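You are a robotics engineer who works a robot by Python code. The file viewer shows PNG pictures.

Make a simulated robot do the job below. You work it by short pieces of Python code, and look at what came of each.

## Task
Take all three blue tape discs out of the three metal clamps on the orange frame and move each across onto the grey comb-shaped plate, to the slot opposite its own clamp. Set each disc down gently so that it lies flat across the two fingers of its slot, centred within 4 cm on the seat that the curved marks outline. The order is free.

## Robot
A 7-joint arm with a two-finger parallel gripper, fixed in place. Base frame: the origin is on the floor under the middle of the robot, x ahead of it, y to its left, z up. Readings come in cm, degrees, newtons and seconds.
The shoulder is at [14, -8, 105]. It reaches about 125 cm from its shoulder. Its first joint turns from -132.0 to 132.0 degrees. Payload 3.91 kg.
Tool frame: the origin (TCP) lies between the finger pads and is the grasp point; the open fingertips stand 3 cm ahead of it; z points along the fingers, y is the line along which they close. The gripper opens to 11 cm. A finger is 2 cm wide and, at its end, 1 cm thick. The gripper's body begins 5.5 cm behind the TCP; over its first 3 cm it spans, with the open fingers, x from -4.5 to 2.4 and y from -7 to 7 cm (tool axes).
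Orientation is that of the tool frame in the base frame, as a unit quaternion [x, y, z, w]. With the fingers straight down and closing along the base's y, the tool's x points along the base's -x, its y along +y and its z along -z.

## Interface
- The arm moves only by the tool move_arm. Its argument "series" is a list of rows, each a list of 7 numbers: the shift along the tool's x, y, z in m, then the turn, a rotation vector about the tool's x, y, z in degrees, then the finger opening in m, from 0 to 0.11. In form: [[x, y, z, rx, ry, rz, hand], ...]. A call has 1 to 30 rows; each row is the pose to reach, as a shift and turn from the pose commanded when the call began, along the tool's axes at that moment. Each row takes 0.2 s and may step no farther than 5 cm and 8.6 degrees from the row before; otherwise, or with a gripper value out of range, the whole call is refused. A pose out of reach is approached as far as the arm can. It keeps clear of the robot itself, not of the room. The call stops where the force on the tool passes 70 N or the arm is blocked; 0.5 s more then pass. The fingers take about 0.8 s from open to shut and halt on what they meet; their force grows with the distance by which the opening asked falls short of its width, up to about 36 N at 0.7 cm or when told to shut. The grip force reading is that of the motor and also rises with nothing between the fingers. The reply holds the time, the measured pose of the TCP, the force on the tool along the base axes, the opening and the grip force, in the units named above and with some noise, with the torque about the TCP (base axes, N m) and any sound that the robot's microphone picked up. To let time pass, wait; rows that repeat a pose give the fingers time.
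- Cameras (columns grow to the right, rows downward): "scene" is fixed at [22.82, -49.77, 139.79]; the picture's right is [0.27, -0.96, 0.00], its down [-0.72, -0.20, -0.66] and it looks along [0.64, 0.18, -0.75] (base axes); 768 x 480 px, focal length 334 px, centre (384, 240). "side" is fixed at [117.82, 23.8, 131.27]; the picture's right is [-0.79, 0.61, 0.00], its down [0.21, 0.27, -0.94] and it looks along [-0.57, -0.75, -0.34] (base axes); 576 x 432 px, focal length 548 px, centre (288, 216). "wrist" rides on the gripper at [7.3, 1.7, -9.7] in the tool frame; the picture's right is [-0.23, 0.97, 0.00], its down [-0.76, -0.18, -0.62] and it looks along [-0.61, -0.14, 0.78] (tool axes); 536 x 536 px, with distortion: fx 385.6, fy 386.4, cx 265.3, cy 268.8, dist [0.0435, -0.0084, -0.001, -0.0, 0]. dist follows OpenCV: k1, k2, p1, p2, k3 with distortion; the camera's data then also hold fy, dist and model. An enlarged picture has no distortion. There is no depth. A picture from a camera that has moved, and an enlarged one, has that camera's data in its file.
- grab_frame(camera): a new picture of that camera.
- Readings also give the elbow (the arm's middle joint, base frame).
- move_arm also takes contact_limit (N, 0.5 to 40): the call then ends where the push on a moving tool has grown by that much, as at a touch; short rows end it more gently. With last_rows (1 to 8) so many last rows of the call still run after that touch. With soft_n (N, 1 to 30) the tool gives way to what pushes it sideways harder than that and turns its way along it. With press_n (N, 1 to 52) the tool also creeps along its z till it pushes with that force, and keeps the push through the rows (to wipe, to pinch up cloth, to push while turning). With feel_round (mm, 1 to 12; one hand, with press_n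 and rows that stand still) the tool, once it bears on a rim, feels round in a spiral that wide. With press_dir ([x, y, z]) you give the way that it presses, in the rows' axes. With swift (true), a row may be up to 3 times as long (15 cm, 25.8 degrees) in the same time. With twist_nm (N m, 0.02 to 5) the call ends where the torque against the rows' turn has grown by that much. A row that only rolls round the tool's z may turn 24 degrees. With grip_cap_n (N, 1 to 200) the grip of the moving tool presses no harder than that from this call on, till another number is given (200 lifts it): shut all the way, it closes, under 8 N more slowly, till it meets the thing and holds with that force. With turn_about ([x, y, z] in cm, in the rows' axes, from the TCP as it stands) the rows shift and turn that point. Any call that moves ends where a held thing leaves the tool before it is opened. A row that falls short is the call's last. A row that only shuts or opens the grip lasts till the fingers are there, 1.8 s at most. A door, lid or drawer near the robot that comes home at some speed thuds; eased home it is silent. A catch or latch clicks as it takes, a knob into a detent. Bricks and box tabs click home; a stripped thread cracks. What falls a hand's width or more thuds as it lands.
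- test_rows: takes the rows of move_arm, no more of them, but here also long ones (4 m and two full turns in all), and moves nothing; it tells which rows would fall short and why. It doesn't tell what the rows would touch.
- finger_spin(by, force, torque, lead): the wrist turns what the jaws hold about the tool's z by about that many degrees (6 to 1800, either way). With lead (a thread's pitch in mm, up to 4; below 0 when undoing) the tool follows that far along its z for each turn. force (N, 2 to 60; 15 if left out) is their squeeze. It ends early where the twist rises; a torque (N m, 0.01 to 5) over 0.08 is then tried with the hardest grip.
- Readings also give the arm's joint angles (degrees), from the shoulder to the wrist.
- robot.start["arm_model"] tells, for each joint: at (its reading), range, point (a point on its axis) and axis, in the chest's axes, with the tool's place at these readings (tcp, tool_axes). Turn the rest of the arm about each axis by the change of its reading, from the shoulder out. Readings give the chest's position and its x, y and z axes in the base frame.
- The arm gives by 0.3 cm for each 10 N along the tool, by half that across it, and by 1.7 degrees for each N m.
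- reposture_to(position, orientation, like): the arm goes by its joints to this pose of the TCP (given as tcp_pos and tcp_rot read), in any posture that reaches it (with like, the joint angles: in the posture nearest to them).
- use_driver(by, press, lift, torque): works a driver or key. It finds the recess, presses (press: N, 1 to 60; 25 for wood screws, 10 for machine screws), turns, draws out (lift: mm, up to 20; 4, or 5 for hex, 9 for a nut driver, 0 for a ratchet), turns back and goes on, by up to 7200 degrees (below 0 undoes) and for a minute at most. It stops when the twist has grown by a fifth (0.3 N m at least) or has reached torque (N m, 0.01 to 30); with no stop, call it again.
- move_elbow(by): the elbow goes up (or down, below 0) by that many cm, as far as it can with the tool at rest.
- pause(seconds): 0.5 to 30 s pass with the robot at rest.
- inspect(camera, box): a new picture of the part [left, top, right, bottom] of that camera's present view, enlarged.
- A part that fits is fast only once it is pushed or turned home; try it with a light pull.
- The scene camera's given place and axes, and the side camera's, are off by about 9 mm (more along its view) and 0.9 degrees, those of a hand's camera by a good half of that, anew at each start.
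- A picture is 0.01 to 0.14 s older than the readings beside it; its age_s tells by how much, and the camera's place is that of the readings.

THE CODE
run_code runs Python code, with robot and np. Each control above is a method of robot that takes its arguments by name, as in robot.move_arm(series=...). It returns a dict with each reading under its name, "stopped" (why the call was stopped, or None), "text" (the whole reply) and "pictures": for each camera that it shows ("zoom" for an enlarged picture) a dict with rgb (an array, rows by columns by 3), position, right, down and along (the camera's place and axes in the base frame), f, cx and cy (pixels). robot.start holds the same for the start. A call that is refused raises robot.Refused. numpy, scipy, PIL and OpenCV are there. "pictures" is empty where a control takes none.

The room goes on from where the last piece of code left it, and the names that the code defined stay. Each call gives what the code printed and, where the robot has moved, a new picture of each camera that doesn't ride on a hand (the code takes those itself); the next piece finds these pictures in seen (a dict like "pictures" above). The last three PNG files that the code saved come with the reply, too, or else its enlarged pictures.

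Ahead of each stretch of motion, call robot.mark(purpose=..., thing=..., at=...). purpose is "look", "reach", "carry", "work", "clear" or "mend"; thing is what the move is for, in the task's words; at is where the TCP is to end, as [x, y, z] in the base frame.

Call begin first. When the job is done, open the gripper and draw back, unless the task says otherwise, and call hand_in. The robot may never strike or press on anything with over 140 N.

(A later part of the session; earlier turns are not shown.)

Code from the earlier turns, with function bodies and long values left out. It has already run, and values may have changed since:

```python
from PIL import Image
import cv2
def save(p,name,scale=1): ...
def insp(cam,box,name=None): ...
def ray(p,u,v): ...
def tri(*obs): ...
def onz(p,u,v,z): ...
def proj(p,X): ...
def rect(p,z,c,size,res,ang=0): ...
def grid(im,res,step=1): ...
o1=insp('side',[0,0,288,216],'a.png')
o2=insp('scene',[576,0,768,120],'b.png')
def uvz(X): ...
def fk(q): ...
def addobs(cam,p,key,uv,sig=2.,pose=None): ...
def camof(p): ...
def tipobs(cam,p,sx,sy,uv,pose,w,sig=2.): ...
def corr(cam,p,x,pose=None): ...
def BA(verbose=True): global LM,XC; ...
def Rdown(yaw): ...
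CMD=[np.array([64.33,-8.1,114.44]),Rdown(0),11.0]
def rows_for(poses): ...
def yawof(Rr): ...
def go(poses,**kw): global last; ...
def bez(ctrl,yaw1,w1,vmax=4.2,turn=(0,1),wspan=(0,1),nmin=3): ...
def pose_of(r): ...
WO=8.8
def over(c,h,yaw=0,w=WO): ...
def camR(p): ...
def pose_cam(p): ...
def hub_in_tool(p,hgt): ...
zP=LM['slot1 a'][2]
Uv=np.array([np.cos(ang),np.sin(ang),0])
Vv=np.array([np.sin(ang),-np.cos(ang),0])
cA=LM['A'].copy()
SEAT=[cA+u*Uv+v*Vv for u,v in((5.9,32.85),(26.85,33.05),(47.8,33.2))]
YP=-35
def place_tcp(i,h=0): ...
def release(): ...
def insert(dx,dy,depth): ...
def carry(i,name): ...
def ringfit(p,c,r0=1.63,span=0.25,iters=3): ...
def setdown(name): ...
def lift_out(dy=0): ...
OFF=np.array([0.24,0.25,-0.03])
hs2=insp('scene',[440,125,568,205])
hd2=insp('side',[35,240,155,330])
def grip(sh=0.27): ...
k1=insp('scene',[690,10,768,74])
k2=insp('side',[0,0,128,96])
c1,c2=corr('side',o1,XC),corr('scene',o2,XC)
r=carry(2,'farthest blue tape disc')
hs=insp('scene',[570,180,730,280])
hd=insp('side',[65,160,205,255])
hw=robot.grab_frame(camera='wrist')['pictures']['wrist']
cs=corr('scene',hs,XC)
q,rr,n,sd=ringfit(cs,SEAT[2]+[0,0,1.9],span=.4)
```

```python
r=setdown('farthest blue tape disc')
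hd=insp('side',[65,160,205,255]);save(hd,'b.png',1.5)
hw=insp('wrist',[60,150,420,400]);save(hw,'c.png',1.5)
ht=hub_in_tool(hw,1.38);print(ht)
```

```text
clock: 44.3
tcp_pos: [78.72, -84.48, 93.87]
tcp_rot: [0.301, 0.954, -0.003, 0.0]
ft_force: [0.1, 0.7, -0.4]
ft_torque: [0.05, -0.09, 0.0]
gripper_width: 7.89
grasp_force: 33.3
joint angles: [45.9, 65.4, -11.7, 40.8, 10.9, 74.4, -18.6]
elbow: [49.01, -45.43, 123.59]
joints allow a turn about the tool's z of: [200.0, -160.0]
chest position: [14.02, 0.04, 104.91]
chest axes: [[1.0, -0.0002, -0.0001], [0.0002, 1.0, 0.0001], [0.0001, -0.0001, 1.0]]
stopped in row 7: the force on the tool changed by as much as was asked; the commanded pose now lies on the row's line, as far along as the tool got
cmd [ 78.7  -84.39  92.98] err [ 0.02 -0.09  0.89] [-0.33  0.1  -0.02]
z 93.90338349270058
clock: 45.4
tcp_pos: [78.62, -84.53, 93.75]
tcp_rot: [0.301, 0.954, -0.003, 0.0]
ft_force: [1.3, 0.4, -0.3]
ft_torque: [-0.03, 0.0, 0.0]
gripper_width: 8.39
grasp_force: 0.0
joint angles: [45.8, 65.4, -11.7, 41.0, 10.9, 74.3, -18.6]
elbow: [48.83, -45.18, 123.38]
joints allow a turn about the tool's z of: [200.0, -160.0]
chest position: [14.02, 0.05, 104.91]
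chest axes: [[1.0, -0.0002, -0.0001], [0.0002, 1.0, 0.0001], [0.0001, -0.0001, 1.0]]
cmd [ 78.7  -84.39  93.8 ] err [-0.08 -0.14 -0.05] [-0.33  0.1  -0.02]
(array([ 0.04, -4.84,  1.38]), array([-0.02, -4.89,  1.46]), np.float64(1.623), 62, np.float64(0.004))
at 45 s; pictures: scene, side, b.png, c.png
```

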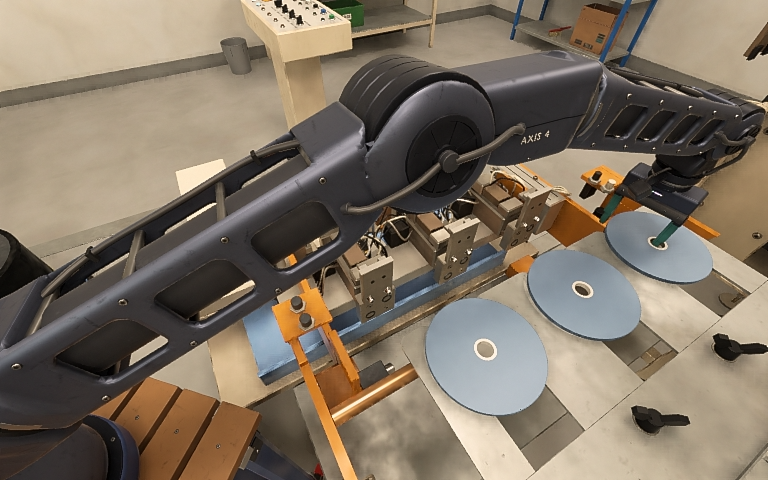

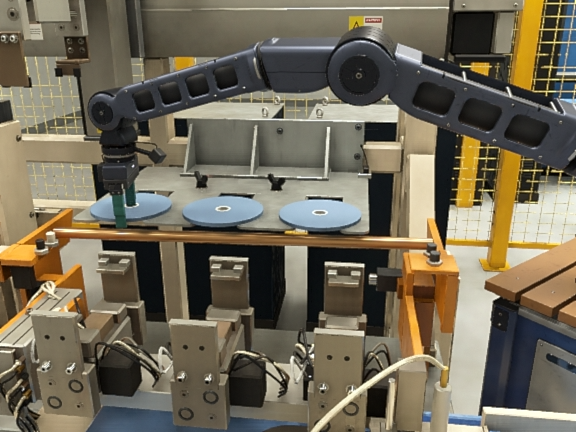

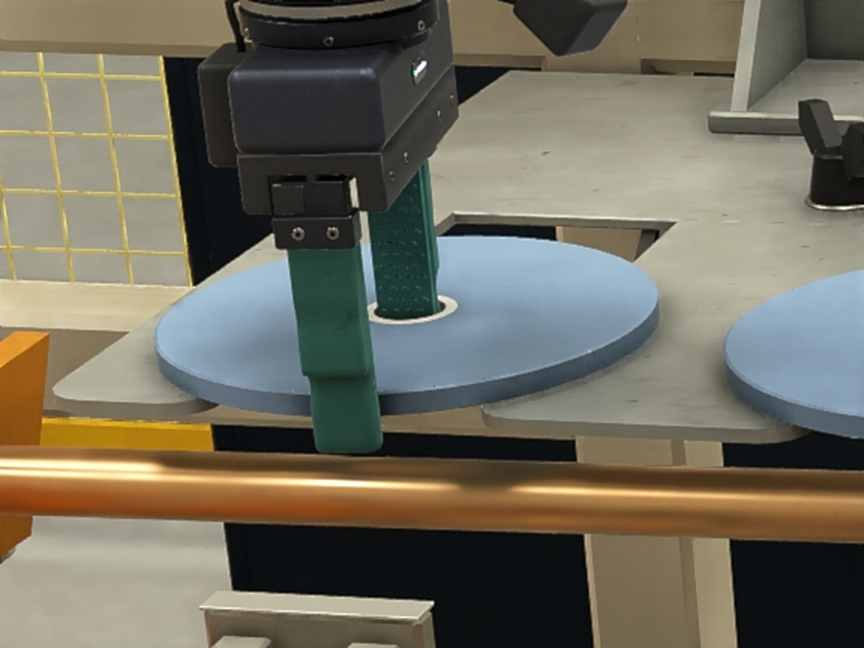

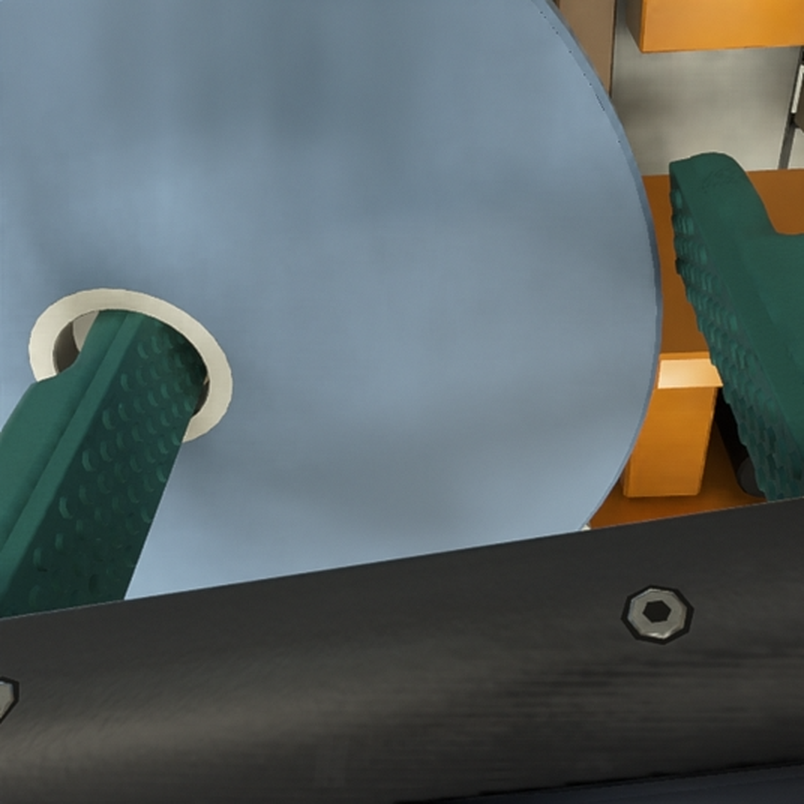

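```python
end=cA+28*Uv+12*Vv;end[2]=110
robot.mark(purpose='clear',thing='farthest blue tape disc',at=list(end))
r=lift_out(-0.12)
if not r['stopped'] and r['ft_force'][2]>-1.3:
    mid=cA+36*Uv+19*Vv;mid[2]=103
    r=go(bez([CMD[0]+[0,0,3],mid,end],YP,11,wspan=(0.1,0.7)))
fs=insp('scene',[390,190,758,420]);fd=insp('side',[70,150,380,280]);save(fd,'b.png',1.6)
cs=corr('scene',fs,XC);cd=corr('side',fd,XC)
im=np.asarray(fs['rgb']).astype(np.uint8).copy()
for i in range(3):
    c=SEAT[i]+[0,0,.9]
    a=proj(corr('scene',robot.start['pictures']['scene'],XC),c)[0];b=proj(corr('side',robot.start['pictures']['side'],XC),c)[0]
    pa=corr('scene',insp('scene',[int(a[0])-64,int(a[1])-40,int(a[0])+64,int(a[1])+40]),XC);pb=corr('side',insp('side',[int(b[0])-48,int(b[1])-36,int(b[0])+48,int(b[1])+36]),XC)
    qa=ringfit(pa,c,span=.45,iters=5);qb=ringfit(pb,c,span=.45,iters=5)
    X,e=tri((pa,*qa[0]),(pb,*qb[0]));print(i,X,'off seat',X-c,e,qa[1:3],qb[1:3])
    t=np.linspace(0,2*np.pi,90);cv2.polylines(im,[proj(cs,c+8.65*np.c_[np.cos(t),np.sin(t),0*t]).round().astype(np.int32)],True,(255,0,0),1)
Image.fromarray(im).save('a.png')
```

```text
clock: 46.6
tcp_pos: [78.49, -84.55, 96.87]
tcp_rot: [0.301, 0.954, -0.003, 0.0]
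ft_force: [-0.7, 0.1, 1.4]
ft_torque: [-0.02, 0.02, -0.01]
gripper_width: 8.39
grasp_force: 0.1
joint angles: [46.0, 64.4, -11.7, 39.5, 10.7, 76.7, -18.5]
elbow: [48.63, -44.91, 124.48]
joints allow a turn about the tool's z of: [200.0, -160.0]
chest position: [14.01, 0.05, 104.91]
chest axes: [[1.0, -0.0002, 0.0], [0.0002, 1.0, 0.0001], [0.0, -0.0001, 1.0]]
cmd [ 78.63 -84.49  96.9 ] err [-0.14 -0.06 -0.03] [-0.33  0.1  -0.02]
clock: 49.2
tcp_pos: [76.73, -59.41, 109.86]
tcp_rot: [0.302, 0.953, 0.002, -0.002]
ft_force: [0.1, 0.4, -0.6]
ft_torque: [0.0, -0.03, 0.0]
gripper_width: 10.88
grasp_force: 0.1
joint angles: [31.3, 34.5, -12.5, 80.9, 7.9, 65.6, -9.8]
elbow: [42.9, -26.29, 146.98]
joints allow a turn about the tool's z of: [210.0, -200.0]
chest position: [14.02, 0.05, 104.91]
chest axes: [[1.0, -0.0002, -0.0001], [0.0002, 1.0, 0.0001], [0.0001, -0.0001, 1.0]]
cmd [ 76.64 -59.47 110.  ] err [ 0.09  0.06 -0.14] [ 0.29  0.15 -0.17]
0 [ 45.96 -58.81  92.26] off seat [-0.3  -0.15  0.09] [0.04 0.04] (np.float64(1.6600442338567905), 90) (np.float64(1.6587205193252845), 90)
1 [ 60.78 -73.86  92.31] off seat [-0.19 -0.27  0.13] [0.07 0.07] (np.float64(1.6579698057287076), 90) (np.float64(1.6577333153755822), 90)
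2 [ 75.44 -88.69  92.33] off seat [-0.28 -0.22  0.15] [0.07 0.07] (np.float64(1.6596919334834332), 59) (np.float64(1.6614464314707995), 90)
at 49 s; pictures: scene, side, b.png, a.png
```

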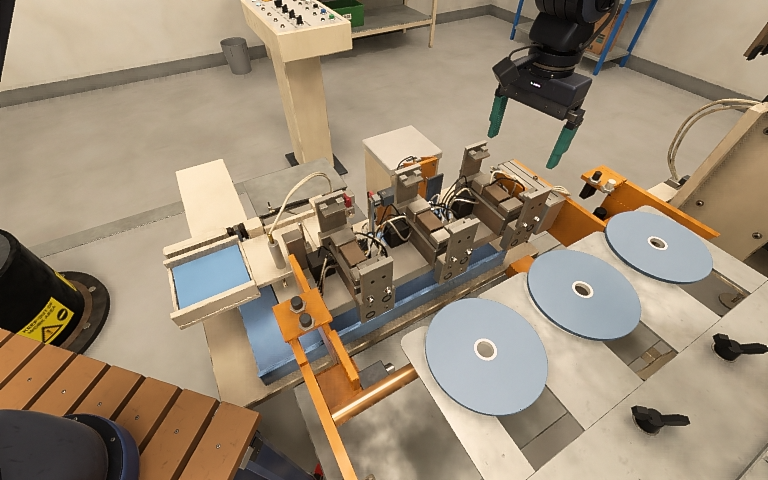

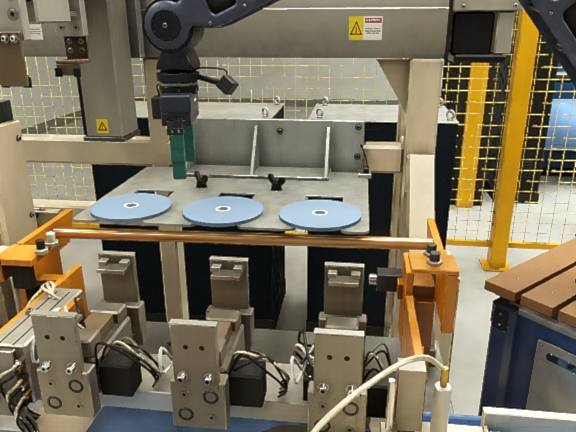

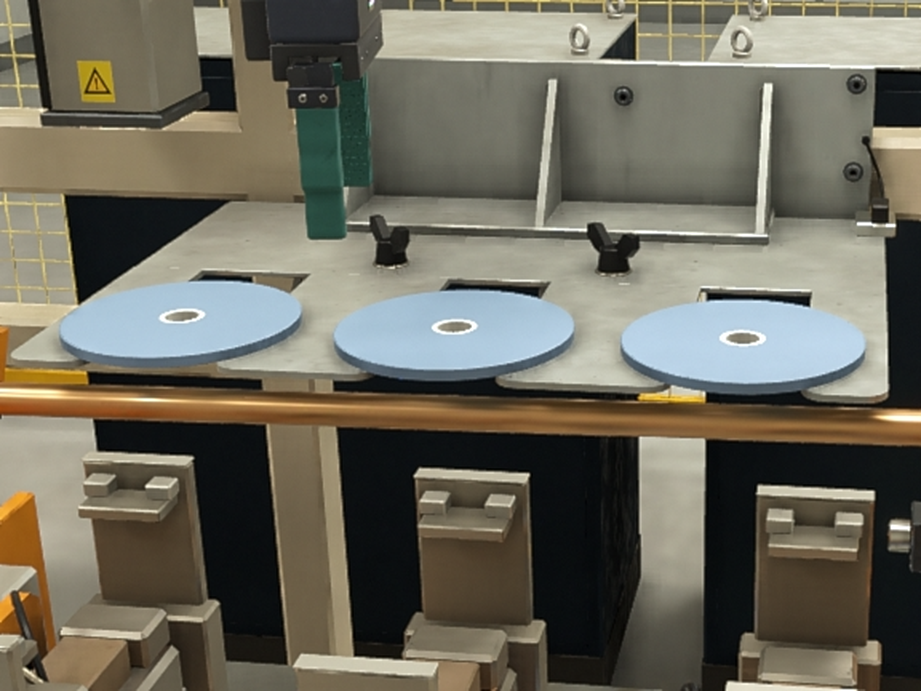

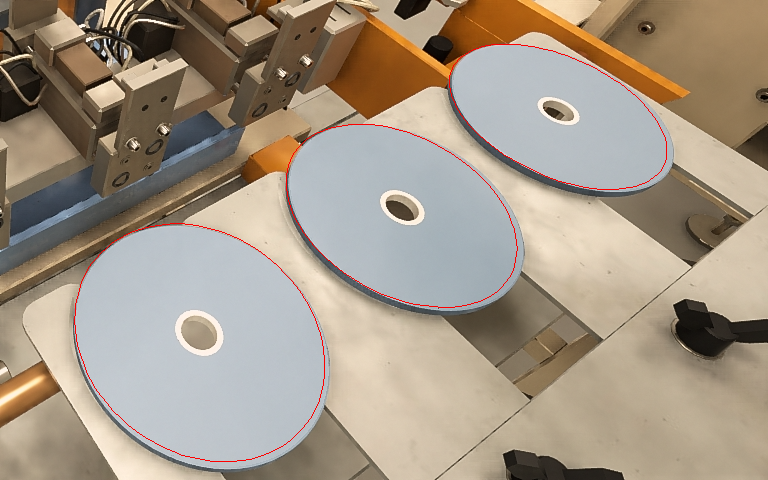

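Request:
hand_in()

```text
Handed in.
```

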